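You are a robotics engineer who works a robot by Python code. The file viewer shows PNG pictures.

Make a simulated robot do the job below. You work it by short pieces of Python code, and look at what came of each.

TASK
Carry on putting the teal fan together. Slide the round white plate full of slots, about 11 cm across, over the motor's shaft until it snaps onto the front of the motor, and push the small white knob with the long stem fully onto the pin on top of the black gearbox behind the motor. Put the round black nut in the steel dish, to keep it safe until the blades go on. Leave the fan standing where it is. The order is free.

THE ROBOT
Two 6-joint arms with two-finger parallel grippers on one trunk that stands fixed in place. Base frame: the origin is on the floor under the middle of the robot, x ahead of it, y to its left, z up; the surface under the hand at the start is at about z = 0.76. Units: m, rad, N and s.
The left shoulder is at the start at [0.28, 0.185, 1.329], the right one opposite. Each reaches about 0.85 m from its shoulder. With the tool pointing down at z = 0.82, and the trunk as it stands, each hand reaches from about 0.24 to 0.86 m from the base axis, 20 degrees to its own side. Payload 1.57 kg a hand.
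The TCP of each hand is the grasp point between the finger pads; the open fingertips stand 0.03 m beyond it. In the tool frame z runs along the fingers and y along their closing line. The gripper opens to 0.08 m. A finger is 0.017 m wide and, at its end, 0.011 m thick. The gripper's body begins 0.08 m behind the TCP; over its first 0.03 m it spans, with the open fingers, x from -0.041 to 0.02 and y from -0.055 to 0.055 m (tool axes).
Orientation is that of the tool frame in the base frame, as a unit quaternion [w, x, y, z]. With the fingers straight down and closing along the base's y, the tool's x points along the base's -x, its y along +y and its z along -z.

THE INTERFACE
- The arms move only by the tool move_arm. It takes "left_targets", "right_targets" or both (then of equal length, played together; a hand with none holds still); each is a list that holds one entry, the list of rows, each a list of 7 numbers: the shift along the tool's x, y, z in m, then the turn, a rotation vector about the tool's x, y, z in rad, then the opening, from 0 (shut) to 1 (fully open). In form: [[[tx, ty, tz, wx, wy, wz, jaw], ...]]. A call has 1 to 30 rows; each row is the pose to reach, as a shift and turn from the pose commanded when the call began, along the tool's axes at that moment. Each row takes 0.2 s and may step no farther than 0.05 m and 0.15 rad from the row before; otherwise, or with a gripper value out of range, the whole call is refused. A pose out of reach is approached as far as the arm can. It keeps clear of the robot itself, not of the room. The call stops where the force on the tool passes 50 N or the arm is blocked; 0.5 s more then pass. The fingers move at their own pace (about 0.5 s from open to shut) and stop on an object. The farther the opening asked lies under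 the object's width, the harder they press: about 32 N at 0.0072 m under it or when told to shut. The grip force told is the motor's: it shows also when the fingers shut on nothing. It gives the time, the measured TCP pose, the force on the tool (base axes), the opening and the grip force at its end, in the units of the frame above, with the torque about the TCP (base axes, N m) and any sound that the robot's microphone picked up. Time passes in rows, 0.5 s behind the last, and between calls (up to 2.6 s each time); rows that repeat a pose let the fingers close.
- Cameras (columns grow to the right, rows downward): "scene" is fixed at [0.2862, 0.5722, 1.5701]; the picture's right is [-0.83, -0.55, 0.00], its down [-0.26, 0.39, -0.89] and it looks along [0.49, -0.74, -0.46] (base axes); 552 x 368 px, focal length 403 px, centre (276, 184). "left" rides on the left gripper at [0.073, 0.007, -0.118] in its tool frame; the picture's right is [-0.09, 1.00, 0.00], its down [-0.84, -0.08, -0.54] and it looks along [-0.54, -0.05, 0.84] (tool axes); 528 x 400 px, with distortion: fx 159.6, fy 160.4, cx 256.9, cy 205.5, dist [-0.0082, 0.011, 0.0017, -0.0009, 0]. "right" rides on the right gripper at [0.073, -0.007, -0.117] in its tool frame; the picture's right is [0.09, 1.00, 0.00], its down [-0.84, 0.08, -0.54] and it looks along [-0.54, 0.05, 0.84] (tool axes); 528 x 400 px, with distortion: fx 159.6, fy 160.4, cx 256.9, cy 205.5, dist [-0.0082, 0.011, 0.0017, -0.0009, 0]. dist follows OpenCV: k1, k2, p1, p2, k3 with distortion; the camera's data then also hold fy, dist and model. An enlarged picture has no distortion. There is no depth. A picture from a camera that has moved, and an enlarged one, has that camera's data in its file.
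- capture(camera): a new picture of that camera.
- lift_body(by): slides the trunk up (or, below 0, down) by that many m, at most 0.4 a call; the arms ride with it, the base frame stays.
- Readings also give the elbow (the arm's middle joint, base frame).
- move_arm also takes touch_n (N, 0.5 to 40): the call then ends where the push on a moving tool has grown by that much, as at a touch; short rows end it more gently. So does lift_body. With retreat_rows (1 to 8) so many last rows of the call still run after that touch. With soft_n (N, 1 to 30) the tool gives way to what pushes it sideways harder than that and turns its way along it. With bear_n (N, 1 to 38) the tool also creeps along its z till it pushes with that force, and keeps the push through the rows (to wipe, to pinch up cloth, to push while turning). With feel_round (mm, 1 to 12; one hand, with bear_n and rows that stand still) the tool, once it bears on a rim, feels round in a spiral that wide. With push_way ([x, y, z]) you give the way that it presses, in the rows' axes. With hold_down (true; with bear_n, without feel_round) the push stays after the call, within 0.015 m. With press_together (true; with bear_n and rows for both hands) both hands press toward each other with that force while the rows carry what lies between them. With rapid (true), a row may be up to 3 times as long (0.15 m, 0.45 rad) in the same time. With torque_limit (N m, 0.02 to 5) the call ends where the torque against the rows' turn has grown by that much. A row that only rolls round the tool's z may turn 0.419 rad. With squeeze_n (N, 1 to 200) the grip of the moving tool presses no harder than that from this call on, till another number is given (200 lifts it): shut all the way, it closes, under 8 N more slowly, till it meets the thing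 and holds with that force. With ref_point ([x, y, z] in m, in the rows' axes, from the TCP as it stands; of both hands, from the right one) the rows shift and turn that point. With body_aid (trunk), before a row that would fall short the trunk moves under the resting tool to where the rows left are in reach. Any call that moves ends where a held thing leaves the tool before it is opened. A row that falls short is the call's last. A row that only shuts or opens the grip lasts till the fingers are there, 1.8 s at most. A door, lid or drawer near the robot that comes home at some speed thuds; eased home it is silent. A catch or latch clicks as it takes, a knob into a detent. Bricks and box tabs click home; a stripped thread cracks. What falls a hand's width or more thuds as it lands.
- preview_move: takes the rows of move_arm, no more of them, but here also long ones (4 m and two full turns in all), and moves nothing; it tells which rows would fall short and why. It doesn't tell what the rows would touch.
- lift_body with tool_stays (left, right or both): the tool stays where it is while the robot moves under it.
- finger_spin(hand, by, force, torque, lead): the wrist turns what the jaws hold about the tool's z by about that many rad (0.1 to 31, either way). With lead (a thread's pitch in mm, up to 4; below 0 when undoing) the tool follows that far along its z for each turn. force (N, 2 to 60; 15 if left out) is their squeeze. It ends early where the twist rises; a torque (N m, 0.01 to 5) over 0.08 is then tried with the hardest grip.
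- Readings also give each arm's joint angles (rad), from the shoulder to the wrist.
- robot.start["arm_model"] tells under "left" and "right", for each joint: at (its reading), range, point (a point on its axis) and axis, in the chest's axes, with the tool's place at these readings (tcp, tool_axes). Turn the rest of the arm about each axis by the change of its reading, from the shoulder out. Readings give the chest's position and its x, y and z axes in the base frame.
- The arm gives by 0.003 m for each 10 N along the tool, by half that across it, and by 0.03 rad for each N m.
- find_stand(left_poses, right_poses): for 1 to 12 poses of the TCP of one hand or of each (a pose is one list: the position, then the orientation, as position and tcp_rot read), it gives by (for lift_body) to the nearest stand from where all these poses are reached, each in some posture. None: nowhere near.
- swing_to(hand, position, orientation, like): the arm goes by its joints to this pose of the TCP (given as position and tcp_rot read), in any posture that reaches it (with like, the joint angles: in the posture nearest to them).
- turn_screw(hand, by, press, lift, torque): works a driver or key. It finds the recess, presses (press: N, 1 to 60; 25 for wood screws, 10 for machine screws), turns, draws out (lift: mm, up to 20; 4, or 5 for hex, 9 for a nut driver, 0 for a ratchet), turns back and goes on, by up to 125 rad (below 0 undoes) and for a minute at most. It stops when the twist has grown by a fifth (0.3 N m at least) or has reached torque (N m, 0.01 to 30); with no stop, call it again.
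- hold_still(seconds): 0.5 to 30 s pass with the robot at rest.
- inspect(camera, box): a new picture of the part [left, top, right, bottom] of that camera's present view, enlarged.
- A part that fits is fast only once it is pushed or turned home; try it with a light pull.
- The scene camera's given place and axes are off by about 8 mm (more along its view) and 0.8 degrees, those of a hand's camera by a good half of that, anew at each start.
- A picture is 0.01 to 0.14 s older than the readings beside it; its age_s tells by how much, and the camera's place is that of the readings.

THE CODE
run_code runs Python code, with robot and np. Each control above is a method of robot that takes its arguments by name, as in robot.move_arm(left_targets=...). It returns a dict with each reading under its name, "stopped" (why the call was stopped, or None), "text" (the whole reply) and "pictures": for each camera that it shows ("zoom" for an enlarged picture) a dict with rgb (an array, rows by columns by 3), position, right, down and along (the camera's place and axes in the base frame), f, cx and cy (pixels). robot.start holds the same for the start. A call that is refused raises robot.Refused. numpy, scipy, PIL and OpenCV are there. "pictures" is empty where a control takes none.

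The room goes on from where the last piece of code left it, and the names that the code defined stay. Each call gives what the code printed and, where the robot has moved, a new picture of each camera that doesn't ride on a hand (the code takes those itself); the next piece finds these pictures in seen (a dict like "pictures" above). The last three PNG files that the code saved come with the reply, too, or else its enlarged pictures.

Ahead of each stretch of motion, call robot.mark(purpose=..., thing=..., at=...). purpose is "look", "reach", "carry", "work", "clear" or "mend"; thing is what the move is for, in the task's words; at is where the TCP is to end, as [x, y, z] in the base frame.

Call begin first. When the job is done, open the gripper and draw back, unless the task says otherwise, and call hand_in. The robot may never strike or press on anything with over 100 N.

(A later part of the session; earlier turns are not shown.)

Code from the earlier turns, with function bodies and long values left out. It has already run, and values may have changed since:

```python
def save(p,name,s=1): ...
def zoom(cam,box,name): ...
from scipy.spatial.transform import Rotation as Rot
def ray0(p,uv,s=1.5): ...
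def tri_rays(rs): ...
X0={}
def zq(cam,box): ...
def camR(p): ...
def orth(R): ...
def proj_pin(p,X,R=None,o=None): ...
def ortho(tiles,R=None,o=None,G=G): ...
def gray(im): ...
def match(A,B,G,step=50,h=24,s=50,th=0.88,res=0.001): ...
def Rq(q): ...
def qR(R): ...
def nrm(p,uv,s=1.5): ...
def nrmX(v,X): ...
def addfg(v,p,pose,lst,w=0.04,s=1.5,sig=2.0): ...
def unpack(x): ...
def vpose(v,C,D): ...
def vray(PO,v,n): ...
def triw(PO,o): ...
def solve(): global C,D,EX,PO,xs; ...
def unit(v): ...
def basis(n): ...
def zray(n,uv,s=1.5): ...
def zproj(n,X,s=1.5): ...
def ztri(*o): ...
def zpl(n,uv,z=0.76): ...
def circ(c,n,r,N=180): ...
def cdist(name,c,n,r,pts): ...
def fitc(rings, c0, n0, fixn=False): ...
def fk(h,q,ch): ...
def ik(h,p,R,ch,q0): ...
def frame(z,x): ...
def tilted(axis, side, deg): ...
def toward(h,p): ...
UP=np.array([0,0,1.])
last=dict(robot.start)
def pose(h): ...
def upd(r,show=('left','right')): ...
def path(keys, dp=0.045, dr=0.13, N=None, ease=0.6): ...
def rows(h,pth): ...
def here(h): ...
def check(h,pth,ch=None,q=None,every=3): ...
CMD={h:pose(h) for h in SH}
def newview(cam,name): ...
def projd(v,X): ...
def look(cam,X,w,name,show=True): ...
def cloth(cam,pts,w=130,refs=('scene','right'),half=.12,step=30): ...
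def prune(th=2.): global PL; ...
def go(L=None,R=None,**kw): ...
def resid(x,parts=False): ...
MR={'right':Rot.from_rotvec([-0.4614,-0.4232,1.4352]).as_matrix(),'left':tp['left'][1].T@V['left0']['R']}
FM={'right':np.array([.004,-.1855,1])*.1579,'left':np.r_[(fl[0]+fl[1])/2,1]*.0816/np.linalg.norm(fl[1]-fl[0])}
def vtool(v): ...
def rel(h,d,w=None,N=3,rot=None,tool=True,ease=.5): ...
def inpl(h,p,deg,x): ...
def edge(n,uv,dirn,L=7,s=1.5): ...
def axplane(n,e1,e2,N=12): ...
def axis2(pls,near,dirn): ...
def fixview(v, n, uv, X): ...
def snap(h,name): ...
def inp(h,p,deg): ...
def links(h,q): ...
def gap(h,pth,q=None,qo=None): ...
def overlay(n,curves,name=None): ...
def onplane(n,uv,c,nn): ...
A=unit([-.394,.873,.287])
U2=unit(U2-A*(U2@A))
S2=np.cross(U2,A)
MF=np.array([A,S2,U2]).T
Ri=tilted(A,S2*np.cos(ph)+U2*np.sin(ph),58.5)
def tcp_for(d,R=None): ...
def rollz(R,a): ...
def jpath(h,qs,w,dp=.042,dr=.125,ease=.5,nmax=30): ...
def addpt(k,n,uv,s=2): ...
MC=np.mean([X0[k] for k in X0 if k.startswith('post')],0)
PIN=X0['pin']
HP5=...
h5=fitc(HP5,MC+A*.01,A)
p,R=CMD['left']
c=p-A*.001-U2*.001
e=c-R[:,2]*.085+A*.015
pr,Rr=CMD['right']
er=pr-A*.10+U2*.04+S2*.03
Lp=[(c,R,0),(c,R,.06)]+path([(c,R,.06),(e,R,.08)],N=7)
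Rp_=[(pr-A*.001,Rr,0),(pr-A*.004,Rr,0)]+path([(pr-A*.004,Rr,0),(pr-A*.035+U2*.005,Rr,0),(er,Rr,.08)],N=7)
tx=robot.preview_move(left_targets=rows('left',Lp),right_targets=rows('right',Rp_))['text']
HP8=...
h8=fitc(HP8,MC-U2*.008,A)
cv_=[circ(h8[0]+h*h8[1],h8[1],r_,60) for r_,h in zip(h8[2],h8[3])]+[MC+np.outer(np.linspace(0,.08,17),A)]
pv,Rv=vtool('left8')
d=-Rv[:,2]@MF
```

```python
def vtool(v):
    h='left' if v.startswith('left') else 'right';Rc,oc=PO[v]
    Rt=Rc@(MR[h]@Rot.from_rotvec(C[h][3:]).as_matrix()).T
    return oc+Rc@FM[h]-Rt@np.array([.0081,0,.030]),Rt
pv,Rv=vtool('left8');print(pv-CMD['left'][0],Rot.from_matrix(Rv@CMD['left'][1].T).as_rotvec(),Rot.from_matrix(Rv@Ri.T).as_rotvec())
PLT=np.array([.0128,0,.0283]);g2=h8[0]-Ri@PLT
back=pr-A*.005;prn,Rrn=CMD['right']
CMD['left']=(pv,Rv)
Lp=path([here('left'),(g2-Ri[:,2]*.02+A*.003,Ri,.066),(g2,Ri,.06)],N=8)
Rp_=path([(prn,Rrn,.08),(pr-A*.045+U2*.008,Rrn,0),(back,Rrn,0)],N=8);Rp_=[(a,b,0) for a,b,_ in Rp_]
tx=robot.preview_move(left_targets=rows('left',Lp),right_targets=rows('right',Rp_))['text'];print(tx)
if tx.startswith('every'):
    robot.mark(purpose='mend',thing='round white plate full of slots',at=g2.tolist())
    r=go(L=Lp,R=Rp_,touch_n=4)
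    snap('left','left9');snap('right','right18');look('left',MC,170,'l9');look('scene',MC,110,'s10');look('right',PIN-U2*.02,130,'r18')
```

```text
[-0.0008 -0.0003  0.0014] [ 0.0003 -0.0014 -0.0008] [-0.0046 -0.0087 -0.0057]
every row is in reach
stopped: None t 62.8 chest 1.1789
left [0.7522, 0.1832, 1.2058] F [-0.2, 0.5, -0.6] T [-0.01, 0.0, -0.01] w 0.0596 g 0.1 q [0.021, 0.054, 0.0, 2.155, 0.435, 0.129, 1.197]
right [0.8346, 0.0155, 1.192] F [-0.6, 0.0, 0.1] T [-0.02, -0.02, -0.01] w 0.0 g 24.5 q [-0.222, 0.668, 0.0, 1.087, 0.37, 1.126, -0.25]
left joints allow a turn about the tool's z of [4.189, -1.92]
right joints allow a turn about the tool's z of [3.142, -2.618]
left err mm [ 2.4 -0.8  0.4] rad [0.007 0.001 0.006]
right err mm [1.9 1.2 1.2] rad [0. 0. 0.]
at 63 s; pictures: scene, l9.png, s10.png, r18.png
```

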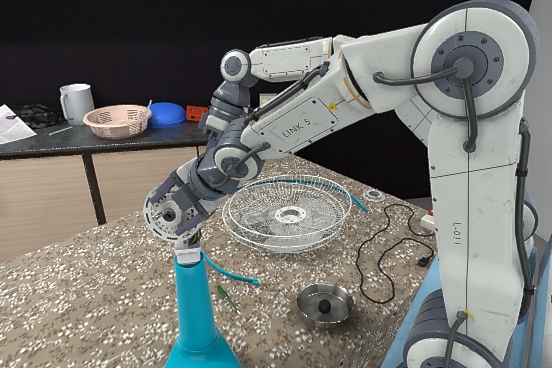

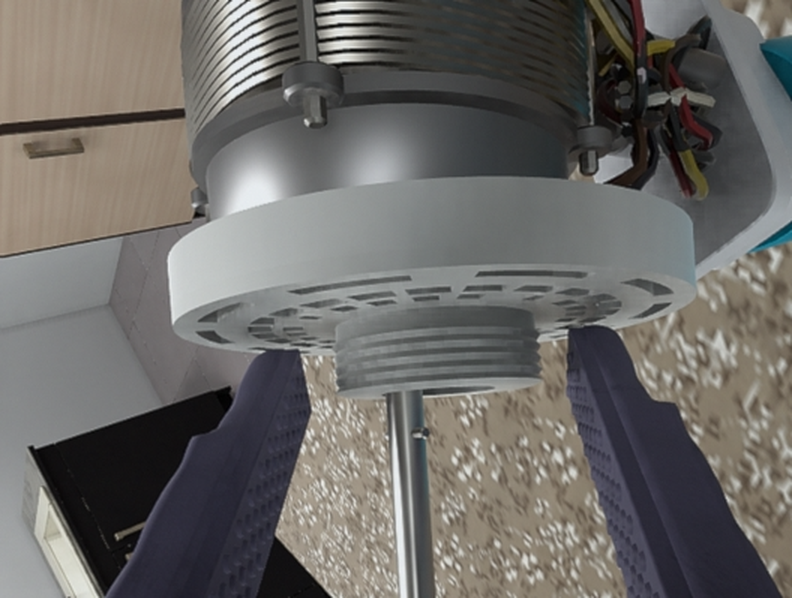

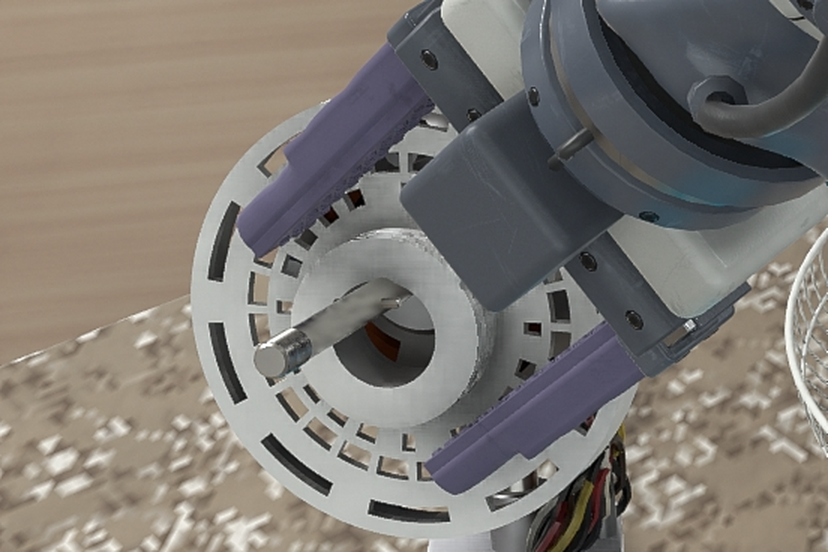

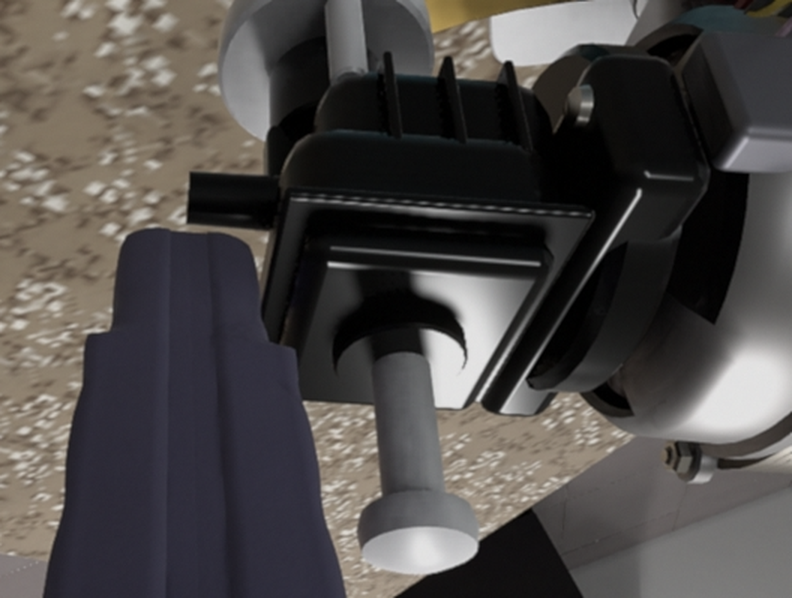

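```python
r=go(L=rel('left',[0,0,0],w=0,N=1),squeeze_n=30)
p,R=CMD['left'];c=p+MF@[0,.0005,.0092]
robot.mark(purpose='mend',thing='round white plate full of slots',at=(c+A*.012).tolist())
Lp=path([(p,R,0),(c-U2*.002+A*.003,R,0),(c+A*.012,R,0)],N=5)
r=go(L=Lp,R=rel('right',A*.005,N=5,tool=False),touch_n=4)
print(np.array(last['left_wrist_force'])@MF,np.array(last['right_wrist_force'])@MF)
snap('left','left10');look('left',MC,130,'l10');look('scene',MC,110,'s11');
```

```text
stopped: None t 63.8 chest 1.1789
left [0.7526, 0.1832, 1.2056] F [-0.7, -0.9, 0.5] T [-0.01, 0.02, -0.02] w 0.0434 g 31.4 q [0.024, 0.058, 0.0, 2.15, 0.435, 0.14, 1.199]
left_mean force [-0.32, -0.19, 0.02]
right_mean force [0.06, 0.38, 0.18]
left joints allow a turn about the tool's z of [4.189, -1.92]
left err mm [ 0.4  0.  -0.2] rad [-0.005  0.004 -0.001]
stopped: None t 65.2 chest 1.1788
left [0.7493, 0.1912, 1.2171] F [0.6, -0.6, -0.8] T [0.01, 0.03, -0.02] w 0.0434 g 31.9 q [0.052, 0.03, 0.0, 2.138, 0.438, 0.185, 1.178]
right [0.8318, 0.019, 1.1908] F [0.8, -1.3, -0.9] T [-0.03, -0.02, -0.01] w 0.0 g 25.3 q [-0.23, 0.663, 0.0, 1.096, 0.368, 1.119, -0.243]
left joints allow a turn about the tool's z of [4.189, -1.92]
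right joints allow a turn about the tool's z of [3.142, -2.618]
left err mm [-0.1 -0.3 -0.8] rad [0. 0. 0.]
right err mm [-0.7 -0.9 -2.8] rad [-0.002 -0.002 -0.001]
[-0.9899 -0.3539 -0.5048] [-1.7086 -0.2374 -0.4053]
at 65 s; pictures: scene, l10.png, s11.png
```

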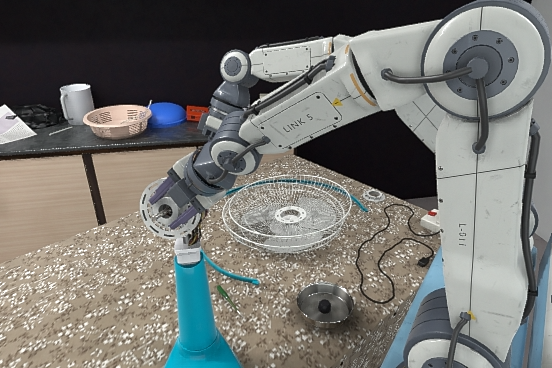

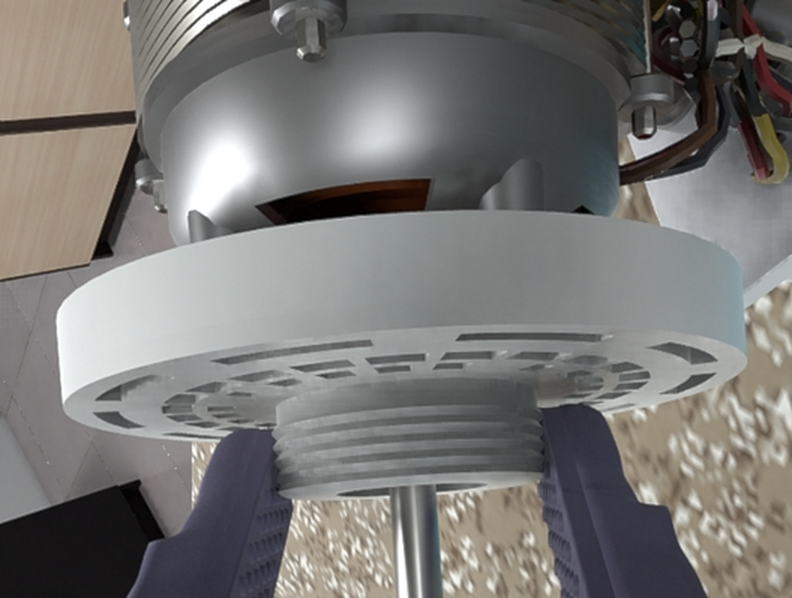

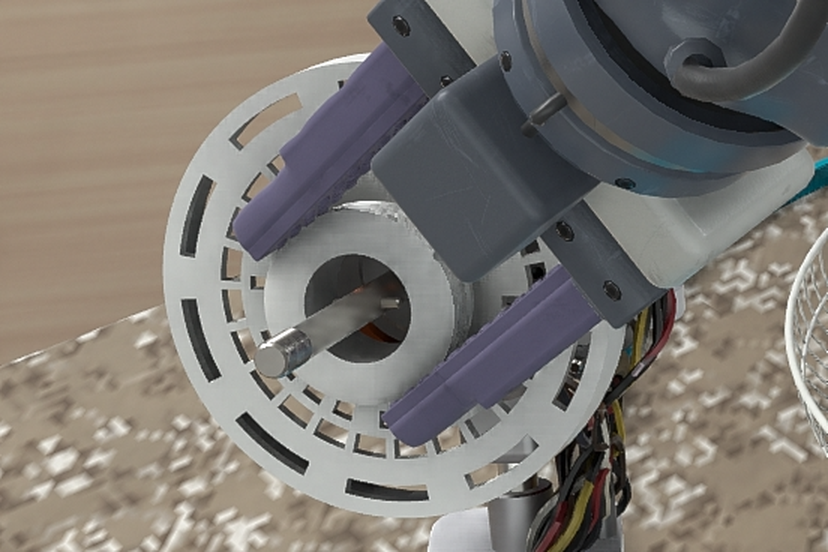

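```python
print(fixview('left10','l10',(312,54),X0['bolt']))
def refine(H,fit):
    out=[]
    for (r0,h0,d),r_,h in zip(H,fit[2],fit[3]):
        dd={}
        for n,pts in d.items():
            poly=zproj(n,circ(fit[0]+h*fit[1],fit[1],r_,720));dd[n]=[]
            for q in pts:
                i=np.argmin(((poly-q)**2).sum(1));t=unit(poly[(i+1)%720]-poly[i-1]);dd[n].append(edge(n,poly[i],[-t[1],t[0]],4))
        out.append((r0,h0,dd))
    return out
HP10=[(.055,0,{'l10':[(62,402),(747,352),(400,325),(150,437),(690,396),(200,348),(600,320)],'s11':[(163,270),(410,518),(225,434),(197,153),(300,494),(510,493),(180,360),(260,92),(570,450)]}),
(.0229,.0143,{'s11':[(265,300),(300,375),(355,406)],'l10':[(410,473),(360,500)]}),
(.0128,.0143,{'s11':[(305,300),(360,363),(411,312),(355,254),(320,270),(398,348)],'l10':[(337,493),(487,484)]}),
(.055,-.013,{'l10':[(430,211),(250,229),(620,217),(110,270),(715,243)]})]
h10=fitc(HP10,MC+A*.015,A);h10=fitc(refine(HP10,h10),h10[0],h10[1]);print(h10,(h10[0]-MC)@MF,h10[1]@MF)
h5=fitc(refine(HP5,h5),h5[0],h5[1]);print('before',(h5[0]-MC)@MF,h5[1]@MF,h5[4])
o,nn,_=axplane('l10',((391,510),(396,590)),((438,510),(442,590)));print('plate off shaft plane in hand view',(h10[0]-o)@nn,(MC-o)@nn,nn@MF)
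print(zproj('s11',X0['tip']),(onplane('s11',(270,360),X0['tip'],A)-MC)@MF)
```

```text
[ 0.0008 -0.0018  0.0009]
(array([0.7681, 0.1782, 1.1992]), array([-0.3937,  0.8712,  0.2933]), array([0.0551, 0.0233, 0.0129, 0.0551]), array([-0.    ,  0.0144,  0.0151, -0.0128]), 0.8131887871180479) [ 0.0152 -0.0008 -0.0002] [1.     0.0012 0.0065]
before [ 0.0098 -0.      0.0011] [ 1.     -0.0053  0.0018] 0.7759137569188598
plate off shaft plane in hand view 0.00031400920435555605 0.00015051516766630314 [-0.0084 -0.5431  0.8397]
[271.3765 359.7226] [0.0776 0.0002 0.0006]
at 65 s; pictures: none, as the robot has not moved
```

```python
p,R=CMD['left'];c=p+MF@[0,.0007,-.0002]
robot.mark(purpose='work',thing='round white plate full of slots',at=(c-A*.0125).tolist())
r=go(L=[(c-A*d,R,0) for d in(.003,.007,.010,.012,.0135,.015,.016,.017,.0175,.0175)],touch_n=12)
def fm(r): print('L',np.array(r.get('left_mean force',r['left_wrist_force']))@MF,'T',np.array(r['left_wrist_torque'])@MF,'R',np.array(r.get('right_mean force',r['right_wrist_force']))@MF)
fm(r);print((CMD['left'][0]-p)@MF)
snap('left','left11');look('left',MC,130,'l11');look('scene',MC,110,'s12');
```

```text
stopped: None t 67.5 chest 1.179
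left [0.7534, 0.1801, 1.2129] F [-4.5, 8.0, 4.6] T [0.11, 0.1, -0.04] w 0.0434 g 31.8 q [0.01, 0.049, 0.0, 2.129, 0.284, 0.162, 1.356]
left joints allow a turn about the tool's z of [4.363, -1.745]
heard snap
left err mm [-2.1  4.4  0.9] rad [0.001 0.    0.004]
L [10.0785  0.9899  1.6891] T [ 0.0325 -0.1459 -0.0367] R [-4.6109 -1.4438  1.8533]
[-0.0125  0.0008 -0.0007]
at 67 s; pictures: scene, l11.png, s12.png
```

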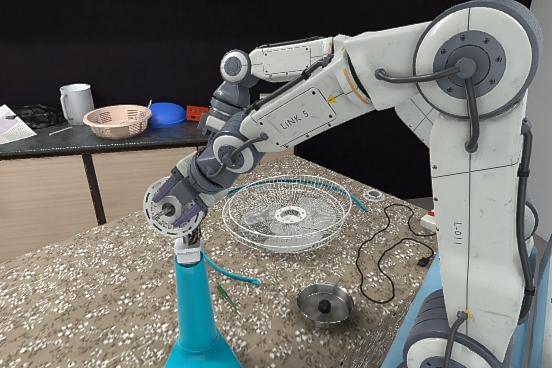

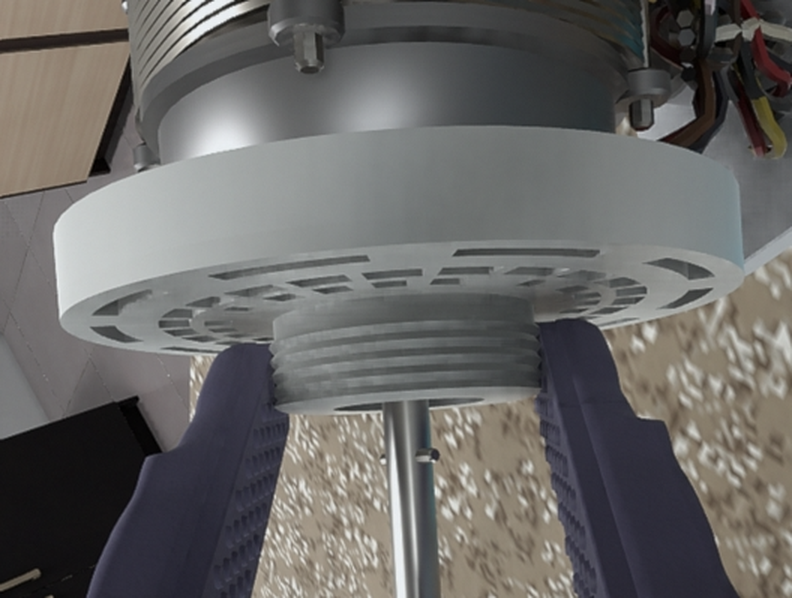

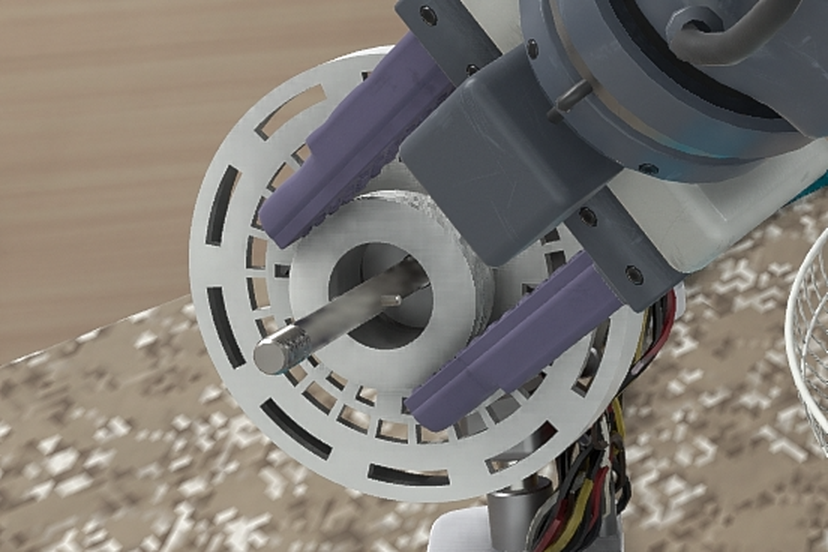

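```python
p=CMD['left'][0]
r=go(L=rel('left',A*.0064,N=3,tool=False,ease=0));fm(r);print((CMD['left'][0]-p)@MF)
look('scene',MC,110,'s13');
```

```text
stopped: None t 68.6 chest 1.1788
left [0.7515, 0.1816, 1.2131] F [-0.7, -0.2, -0.6] T [0.01, -0.01, 0.03] w 0.0434 g 31.9 q [0.021, 0.045, 0.0, 2.135, 0.354, 0.164, 1.281]
left joints allow a turn about the tool's z of [4.363, -1.745]
heard pop
left err mm [ 0.6 -4.1 -1.6] rad [-0.003  0.004 -0.003]
L [-0.071   0.6542 -0.676 ] T [-0.0041 -0.0016  0.0329] R [-1.1158  0.424   0.1873]
[ 0.0021  0.0011 -0.0005]
at 69 s; pictures: scene, s13.png
```

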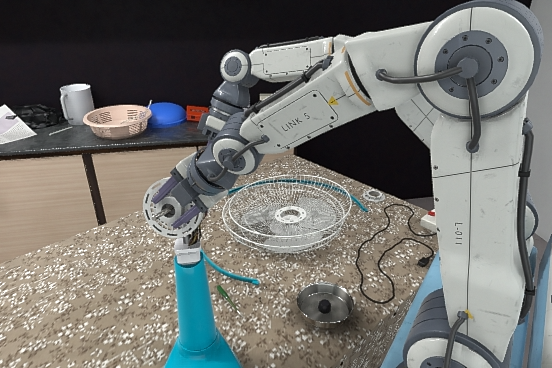

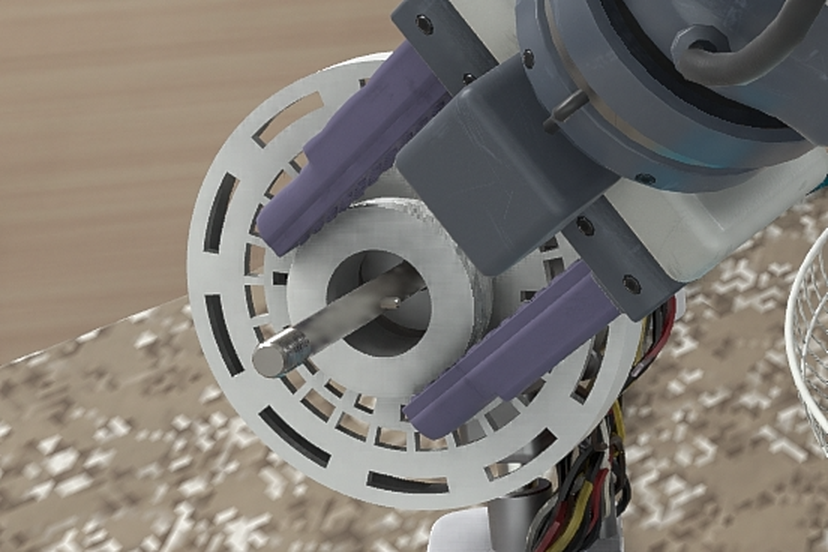

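```python
p,R=CMD['left']
robot.mark(purpose='mend',thing='round white plate full of slots',at=(p+A*.01).tolist())
r=go(L=rel('left',A*.010+U2*.0005-S2*.0003,N=3,tool=False));fm(r)
snap('left','left12');look('left',MC,130,'l12');look('scene',MC,110,'s15');
```

```text
stopped: None t 69.7 chest 1.1788
left [0.7513, 0.1896, 1.216] F [0.5, -0.4, -0.4] T [-0.03, 0.02, -0.01] w 0.0434 g 31.5 q [0.049, 0.035, 0.0, 2.133, 0.429, 0.185, 1.189]
left joints allow a turn about the tool's z of [4.189, -1.92]
left err mm [ 3.4 -0.8 -0.4] rad [-0.002 -0.004  0.001]
L [-0.6611 -0.3122 -0.1883] T [ 0.0264  0.0171 -0.0202] R [-1.8199  0.2419  0.943 ]
at 70 s; pictures: scene, l12.png, s15.png
```

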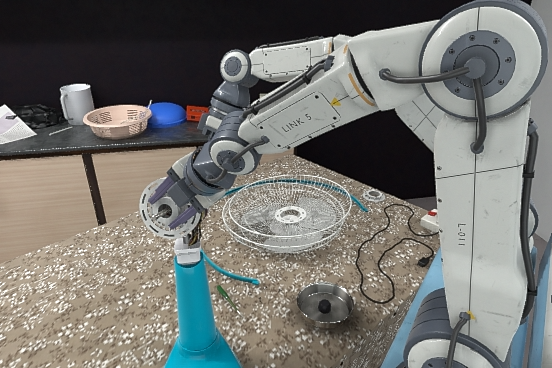

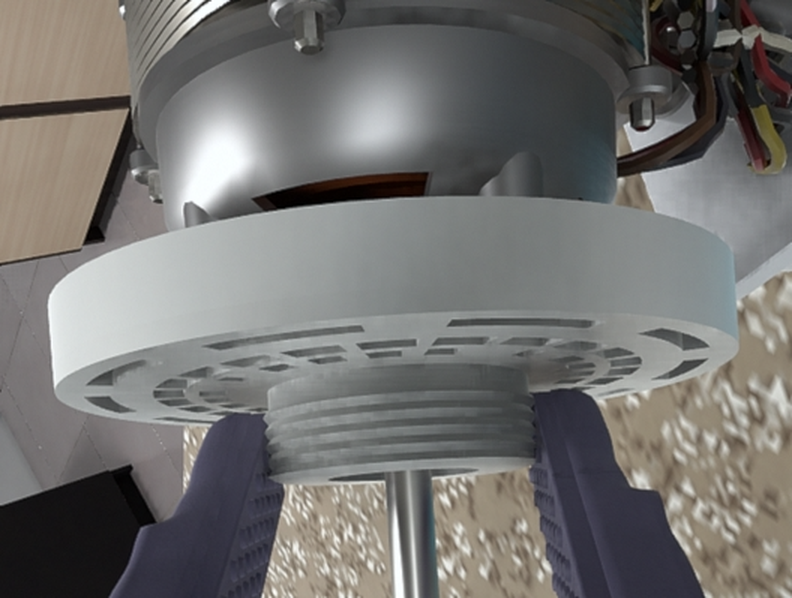

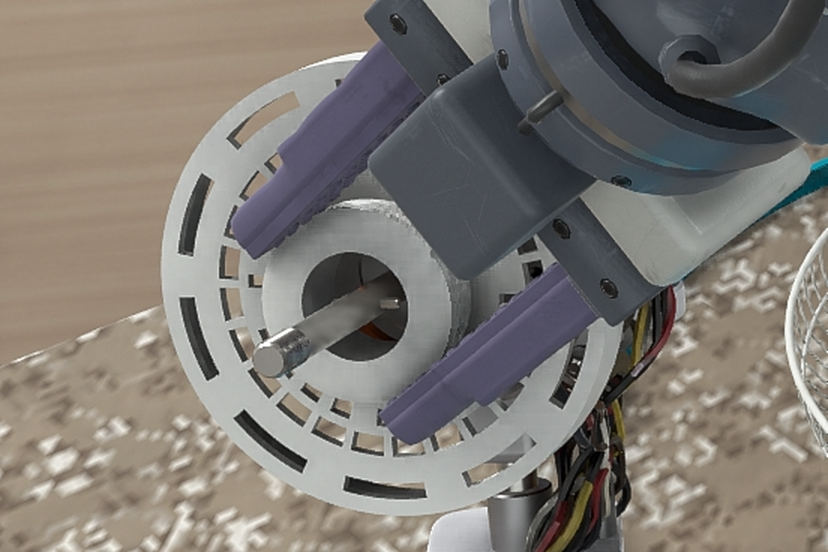

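```python
print(fixview('left12','l12',(309,46),X0['bolt']))
def shifted(H,mp): return [(r_,h,{mp[n][0]:[np.array(q)+mp[n][1] for q in pts] for n,pts in d.items()}) for r_,h,d in H]
HP12=shifted(HP10,{'l10':('l12',(-9,-14)),'s11':('s15',(-3,-2))})
h12=fitc(HP12,MC+A*.015,A);h12=fitc(refine(HP12,h12),h12[0],h12[1]);off=(h12[0]-MC)@MF;print(off,h12[1]@MF,h12[4])
assert np.abs(off[1:]).max()<.003 and h12[4]<1.5
p,R=CMD['left'];c=p-MF@[0,off[1]+.0003,off[2]];dd=off[0]-.0029
robot.mark(purpose='work',thing='round white plate full of slots',at=(c-A*dd).tolist())
r=go(L=[(c-A*d,R,0) for d in(.003,.007,dd-.002,dd,dd+.0015,dd+.003,dd+.004,dd+.0045,dd+.0045)],touch_n=12)
fm(r);print((CMD['left'][0]-p)@MF)
snap('left','left13');look('left',MC,130,'l13');look('scene',MC,110,'s16');
```

```text
[ 0.0003 -0.0002  0.0004]
[ 0.0141 -0.0019 -0.0001] [1.     0.001  0.0069] 1.13717851033983
stopped: None t 71.6 chest 1.1789
left [0.7527, 0.1795, 1.2128] F [-4.6, 6.8, 3.8] T [0.11, 0.09, -0.04] w 0.0434 g 31.5 q [0.009, 0.047, 0.0, 2.129, 0.274, 0.166, 1.367]
left joints allow a turn about the tool's z of [4.363, -1.745]
heard snap
left err mm [-3.4  4.3  1.1] rad [0.006 0.003 0.001]
L [8.8406 1.5238 1.1672] T [ 0.0238 -0.1416 -0.0345] R [-4.0729 -1.397   1.1617]
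[-0.0103  0.0028 -0.0006]
at 72 s; pictures: scene, l13.png, s16.png
```

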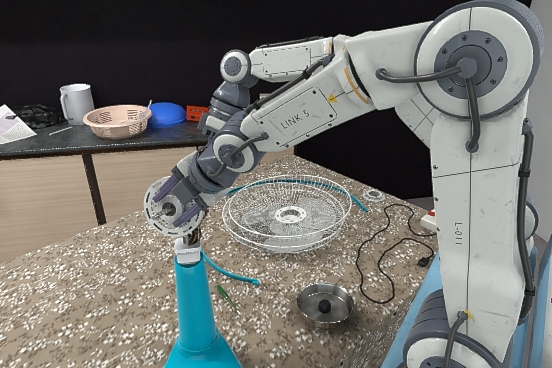

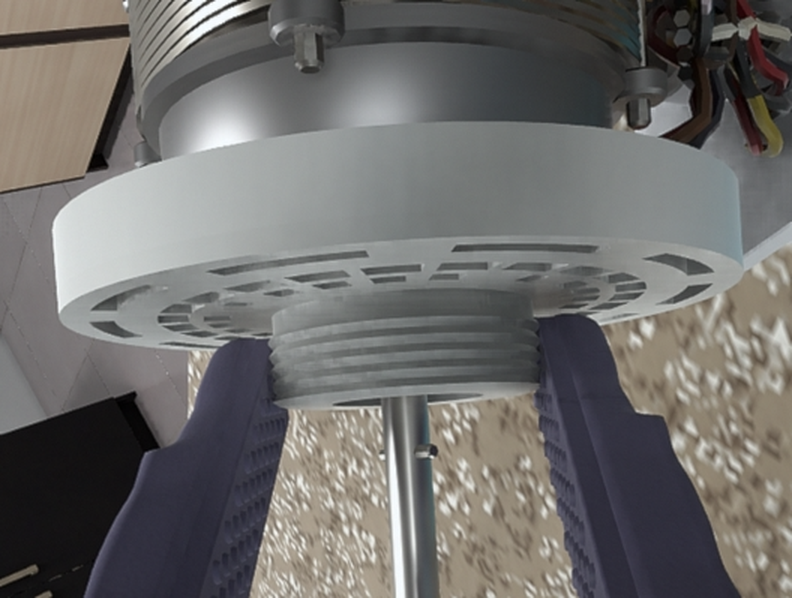

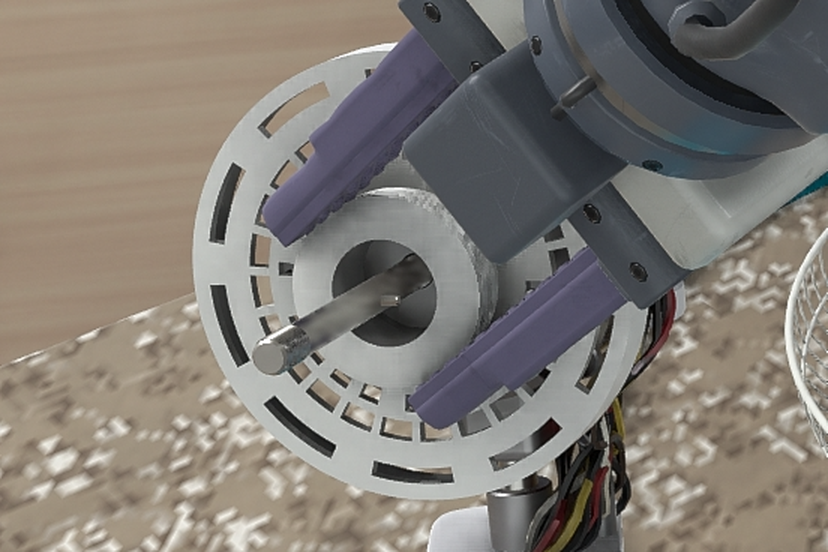

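```python
p,R=CMD['left']
r=go(L=[(p+A*d,R,0) for d in(.0015,.003,.004,.004,.004)]);fm(r);print((CMD['left'][0]-p)@MF)
look('scene',MC,110,'s17');
```

```text
stopped: None t 72.7 chest 1.1788
left [0.752, 0.1803, 1.2136] F [-0.8, 1.2, 1.3] T [0.09, -0.01, 0.02] w 0.0434 g 31.6 q [0.014, 0.044, 0.0, 2.131, 0.307, 0.166, 1.332]
left_mean force [-1.02, 1.69, 1.56]
right_mean force [1.56, -2.16, 0.15]
left joints allow a turn about the tool's z of [4.363, -1.745]
left err mm [ 0.9 -2.7 -0.3] rad [-0.001 -0.002 -0.002]
L [2.3253 0.3292 0.9027] T [-0.0385 -0.0742  0.0403] R [-2.4576 -0.4386  0.9432]
[0.0012 0.0004 0.0004]
at 73 s; pictures: scene, s17.png
```

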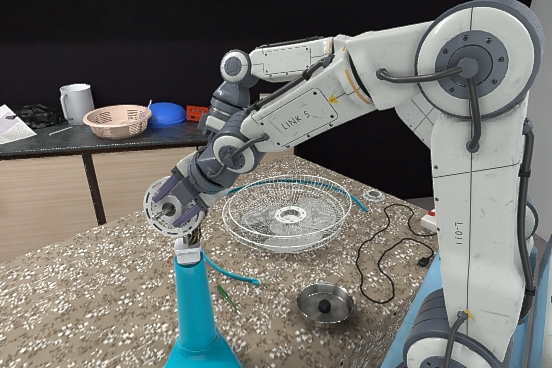

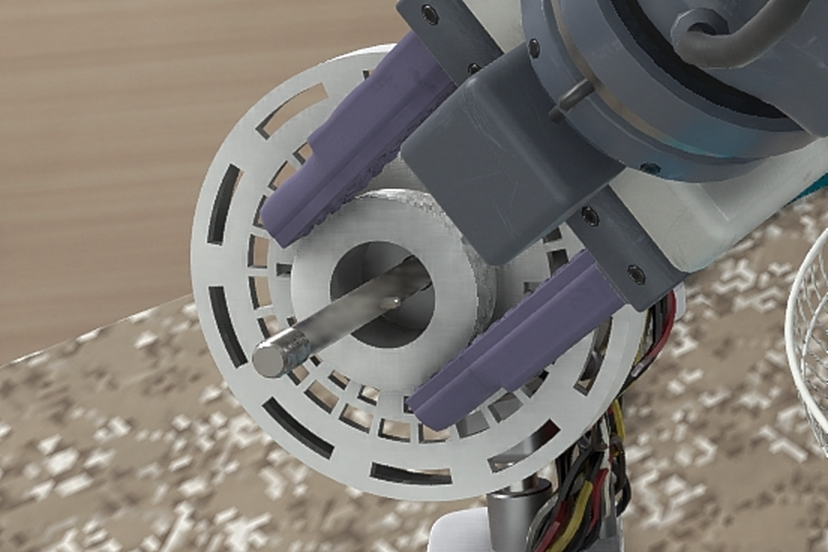

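```python
p,R=CMD['left']
r=go(L=[(p+A*d,R,0) for d in(.0009,.0017,.0017,.0017)]);fm(r);print((CMD['left'][0]-p)@MF)
look('scene',MC,110,'s18');
```

```text
stopped: None t 73.6 chest 1.1788
left [0.7521, 0.1805, 1.2138] F [2.2, -2.5, -0.1] T [0.03, -0.02, 0.01] w 0.0434 g 31.7 q [0.016, 0.044, 0.0, 2.131, 0.319, 0.168, 1.319]
left_mean force [1.71, -1.62, 0.21]
right_mean force [0.11, -2.41, 0.37]
left joints allow a turn about the tool's z of [4.363, -1.745]
left err mm [ 0.8 -1.3 -0.3] rad [-0.003 -0.    -0.001]
L [-2.028  -0.8023  0.9144] T [-0.0264 -0.0171  0.0202] R [-2.0414  0.9891  0.9009]
[ 0.0002 -0.0002  0.0002]
at 74 s; pictures: scene, s18.png
```

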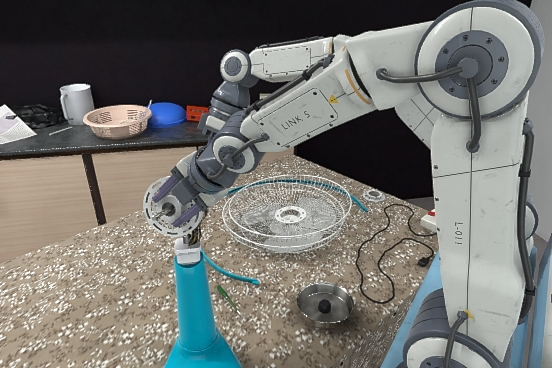

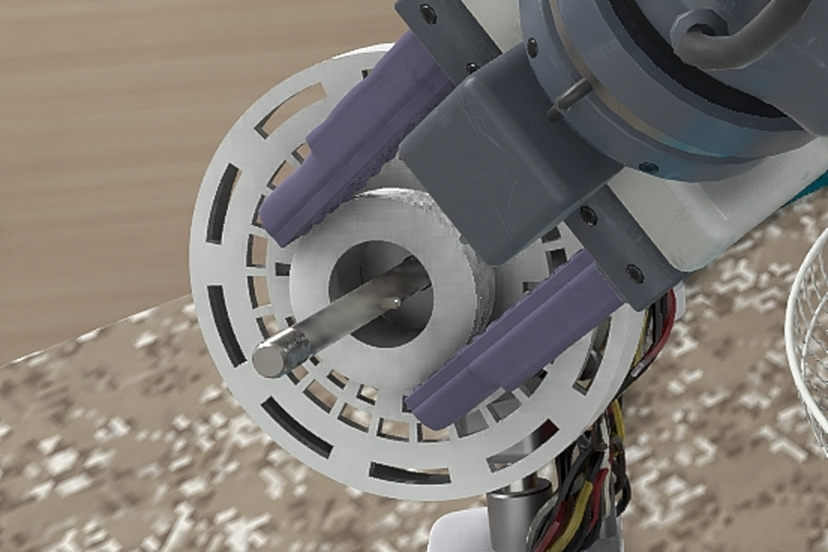

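```python
p,R=CMD['left'];c=p-A*.0011
robot.mark(purpose='clear',thing='round white plate full of slots',at=(c-R[:,2]*.085+A*.015).tolist())
r=go(L=[(c,R,0),(c,R,.062)]);fm(r)
snap('left','left14');look('left',MC,150,'l14');look('scene',MC,110,'s19');
```

```text
stopped: None t 74.3 chest 1.1789
left [0.752, 0.1807, 1.2135] F [0.3, 0.1, -0.1] T [-0.03, -0.03, 0.0] w 0.0618 g 0.0 q [0.016, 0.045, 0.0, 2.131, 0.316, 0.166, 1.321]
left joints allow a turn about the tool's z of [4.363, -1.745]
left err mm [-0.5  1.2  0. ] rad [-0.002  0.002  0.001]
L [-0.0596 -0.3218 -0.0537] T [-0.0144  0.0399  0.0002] R [-2.1585  0.496   0.9138]
at 74 s; pictures: scene, l14.png, s19.png
```

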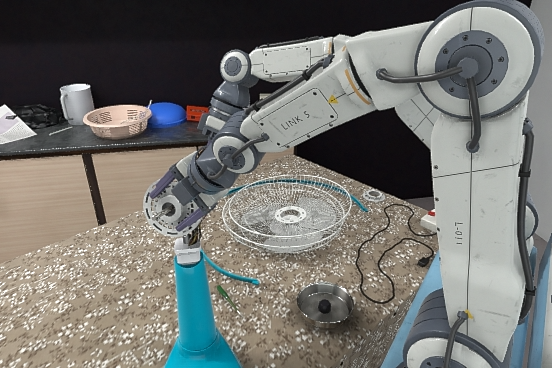

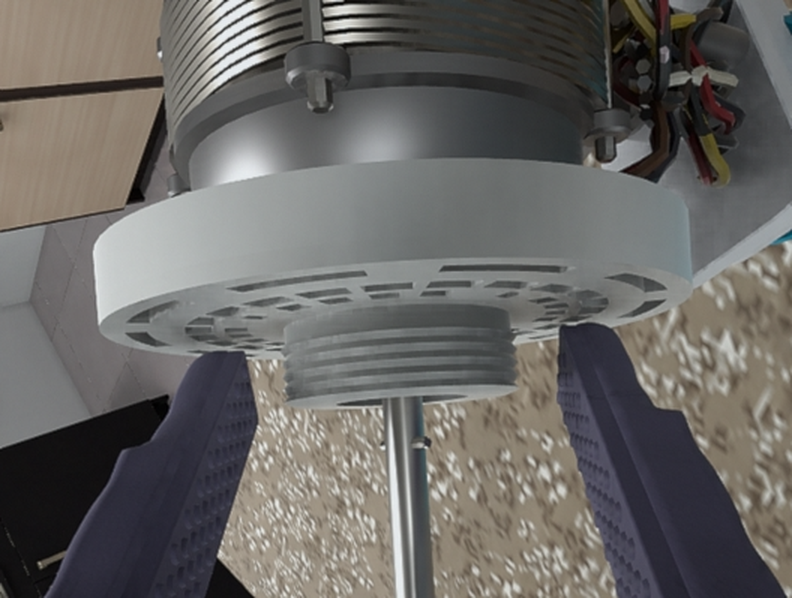

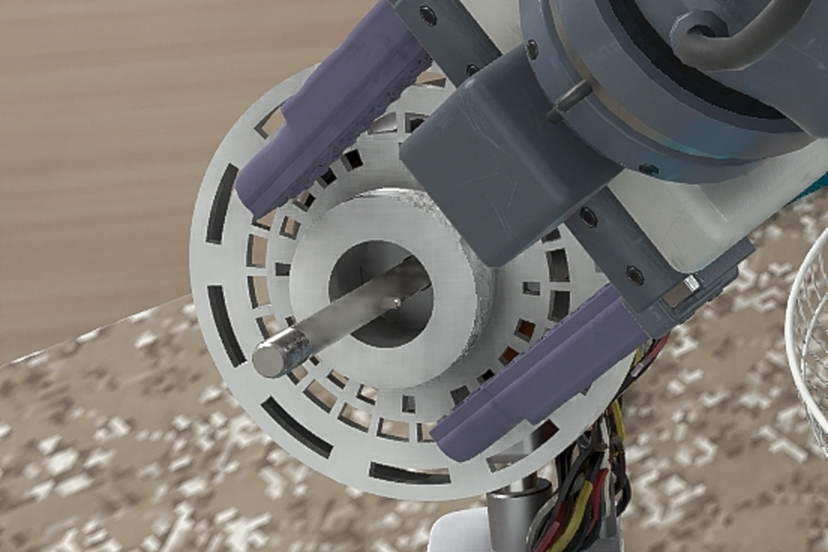

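```python
p,R=CMD['left'];e=p-R[:,2]*.08+A*.05+UP*.04
pr,Rr=CMD['right'];er=pr-A*.12+U2*.05+S2*.04
Lp=path([(p,R,.062),(p-R[:,2]*.03+A*.012,R,.068),(e,R,.08)],N=9)
Rp_=[(pr-A*.001,Rr,0),(pr-A*.004,Rr,0)]+path([(pr-A*.004,Rr,0),(pr-A*.04+U2*.005,Rr,0),(er,Rr,.08)],N=7)
tx=robot.preview_move(left_targets=rows('left',Lp),right_targets=rows('right',Rp_))['text'];print(tx)
if tx.startswith('every'):
    robot.mark(purpose='clear',thing='teal fan',at=e.tolist())
    r=go(L=Lp,R=Rp_)
    snap('left','left15');look('left',MC-A*.03,130,'l15');look('scene',MC,110,'s20');zoom('scene',[210,265,360,365],'s_dish_end')
    print(zproj('s20',X0['tip']))
```

```text
every row is in reach
stopped: None t 76.7 chest 1.1789
left [0.6763, 0.2288, 1.3236] F [0.1, -0.5, -0.3] T [0.01, 0.0, 0.0] w 0.0795 g 0.0 q [0.222, -0.269, 0.0, 2.056, 0.367, 0.593, 1.183]
right [0.8559, -0.1116, 1.2074] F [-0.5, 0.7, -0.6] T [0.03, 0.01, 0.01] w 0.0798 g 0.0 q [0.024, 0.703, 0.0, 0.97, 0.412, 1.295, -0.457]
left joints allow a turn about the tool's z of [4.189, -1.745]
right joints allow a turn about the tool's z of [3.316, -2.443]
left err mm [1.7 1.1 0.5] rad [-0.    -0.005 -0.003]
right err mm [ 2.9  1.8 -1.1] rad [0.001 0.002 0.003]
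s_dish_end (368, 552, 3) {'position': [0.2862, 0.5722, 1.5701], 'right': [-0.8337, -0.5523, 0.0], 'down': [-0.2562, 0.3868, -0.8859], 'along': [0.4892, -0.7385, -0.4639], 'f': 1482.6, 'cx': 242.9, 'cy': -298.1, 'age_s': 0.047}
[271.3765 359.7226]
at 77 s; pictures: scene, l15.png, s20.png, s_dish_end.png
```

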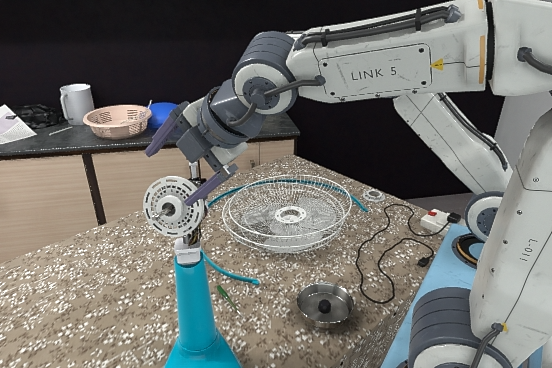

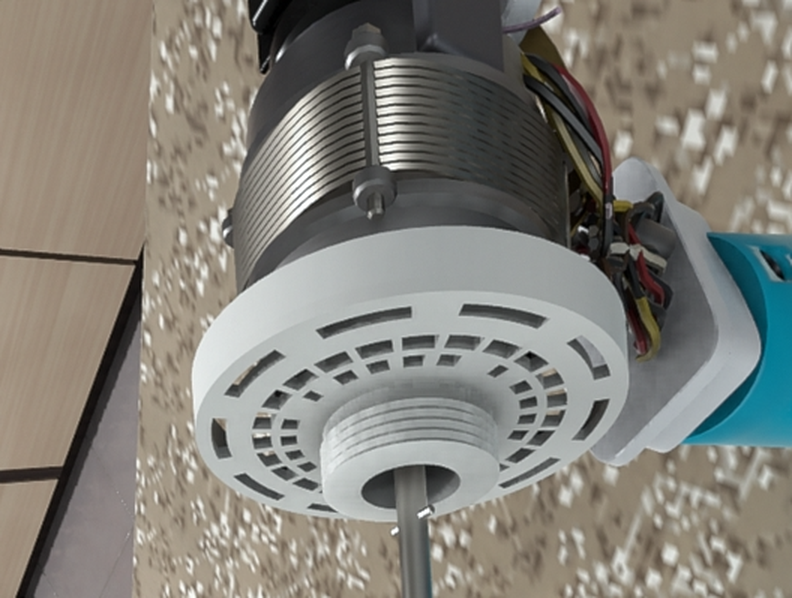

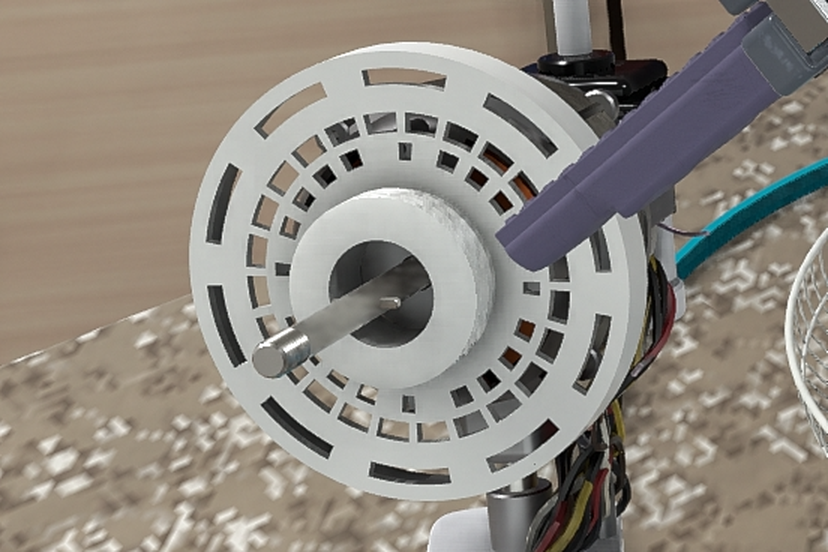

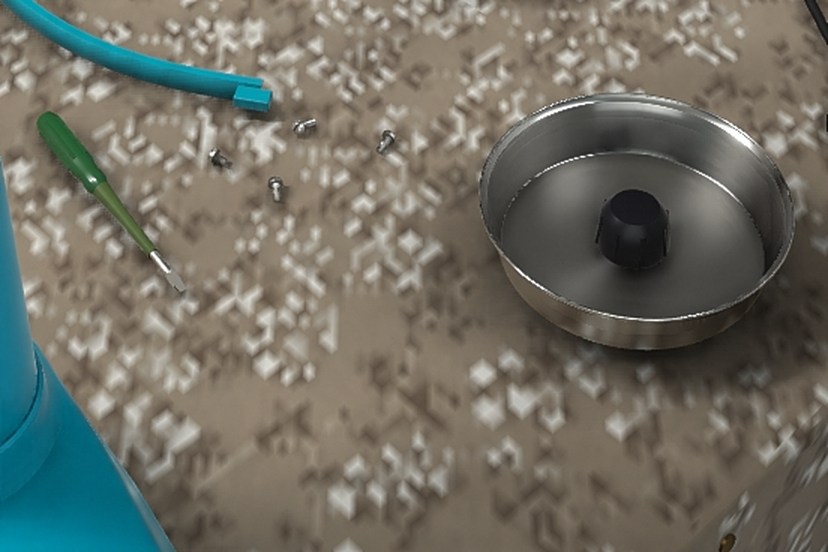

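```python
look('scene',PIN+U2*.006,36,'s_pin_end');look('scene',MC,110,'s21');zoom('scene',[215,165,365,265],'s_guard_end');
```

```text
s_guard_end (368, 552, 3) {'position': [0.2862, 0.5722, 1.5701], 'right': [-0.8337, -0.5523, 0.0], 'down': [-0.2562, 0.3868, -0.8859], 'along': [0.4892, -0.7385, -0.4639], 'f': 1482.6, 'cx': 224.5, 'cy': 69.9, 'age_s': 0.047}
at 77 s; pictures: s_pin_end.png, s21.png, s_guard_end.png
```

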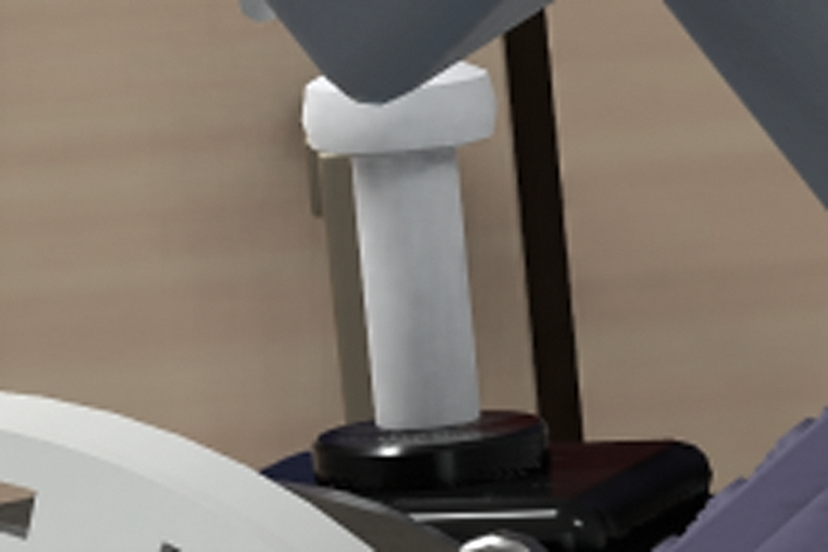

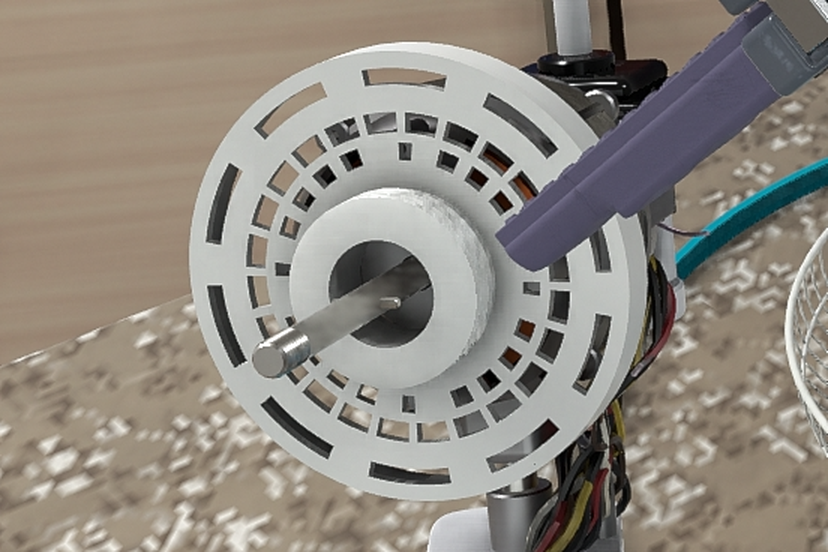

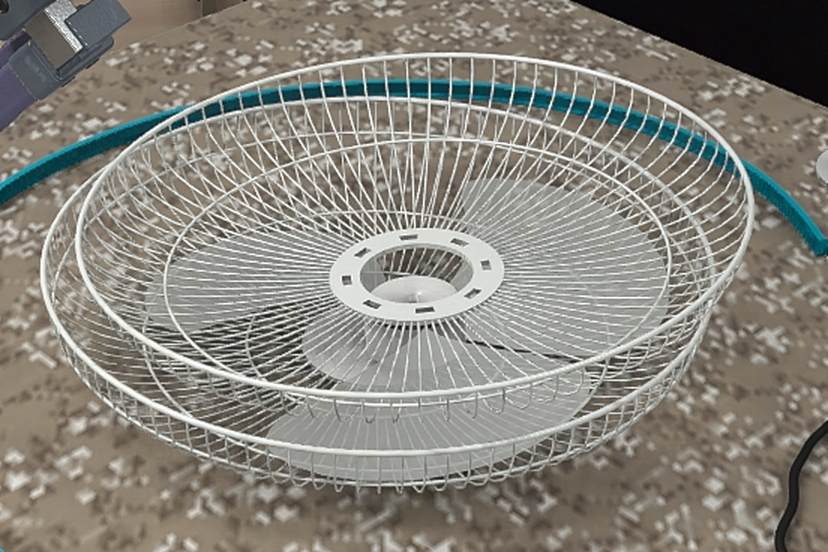

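Request:
hand_in()

```text
Handed in.
```

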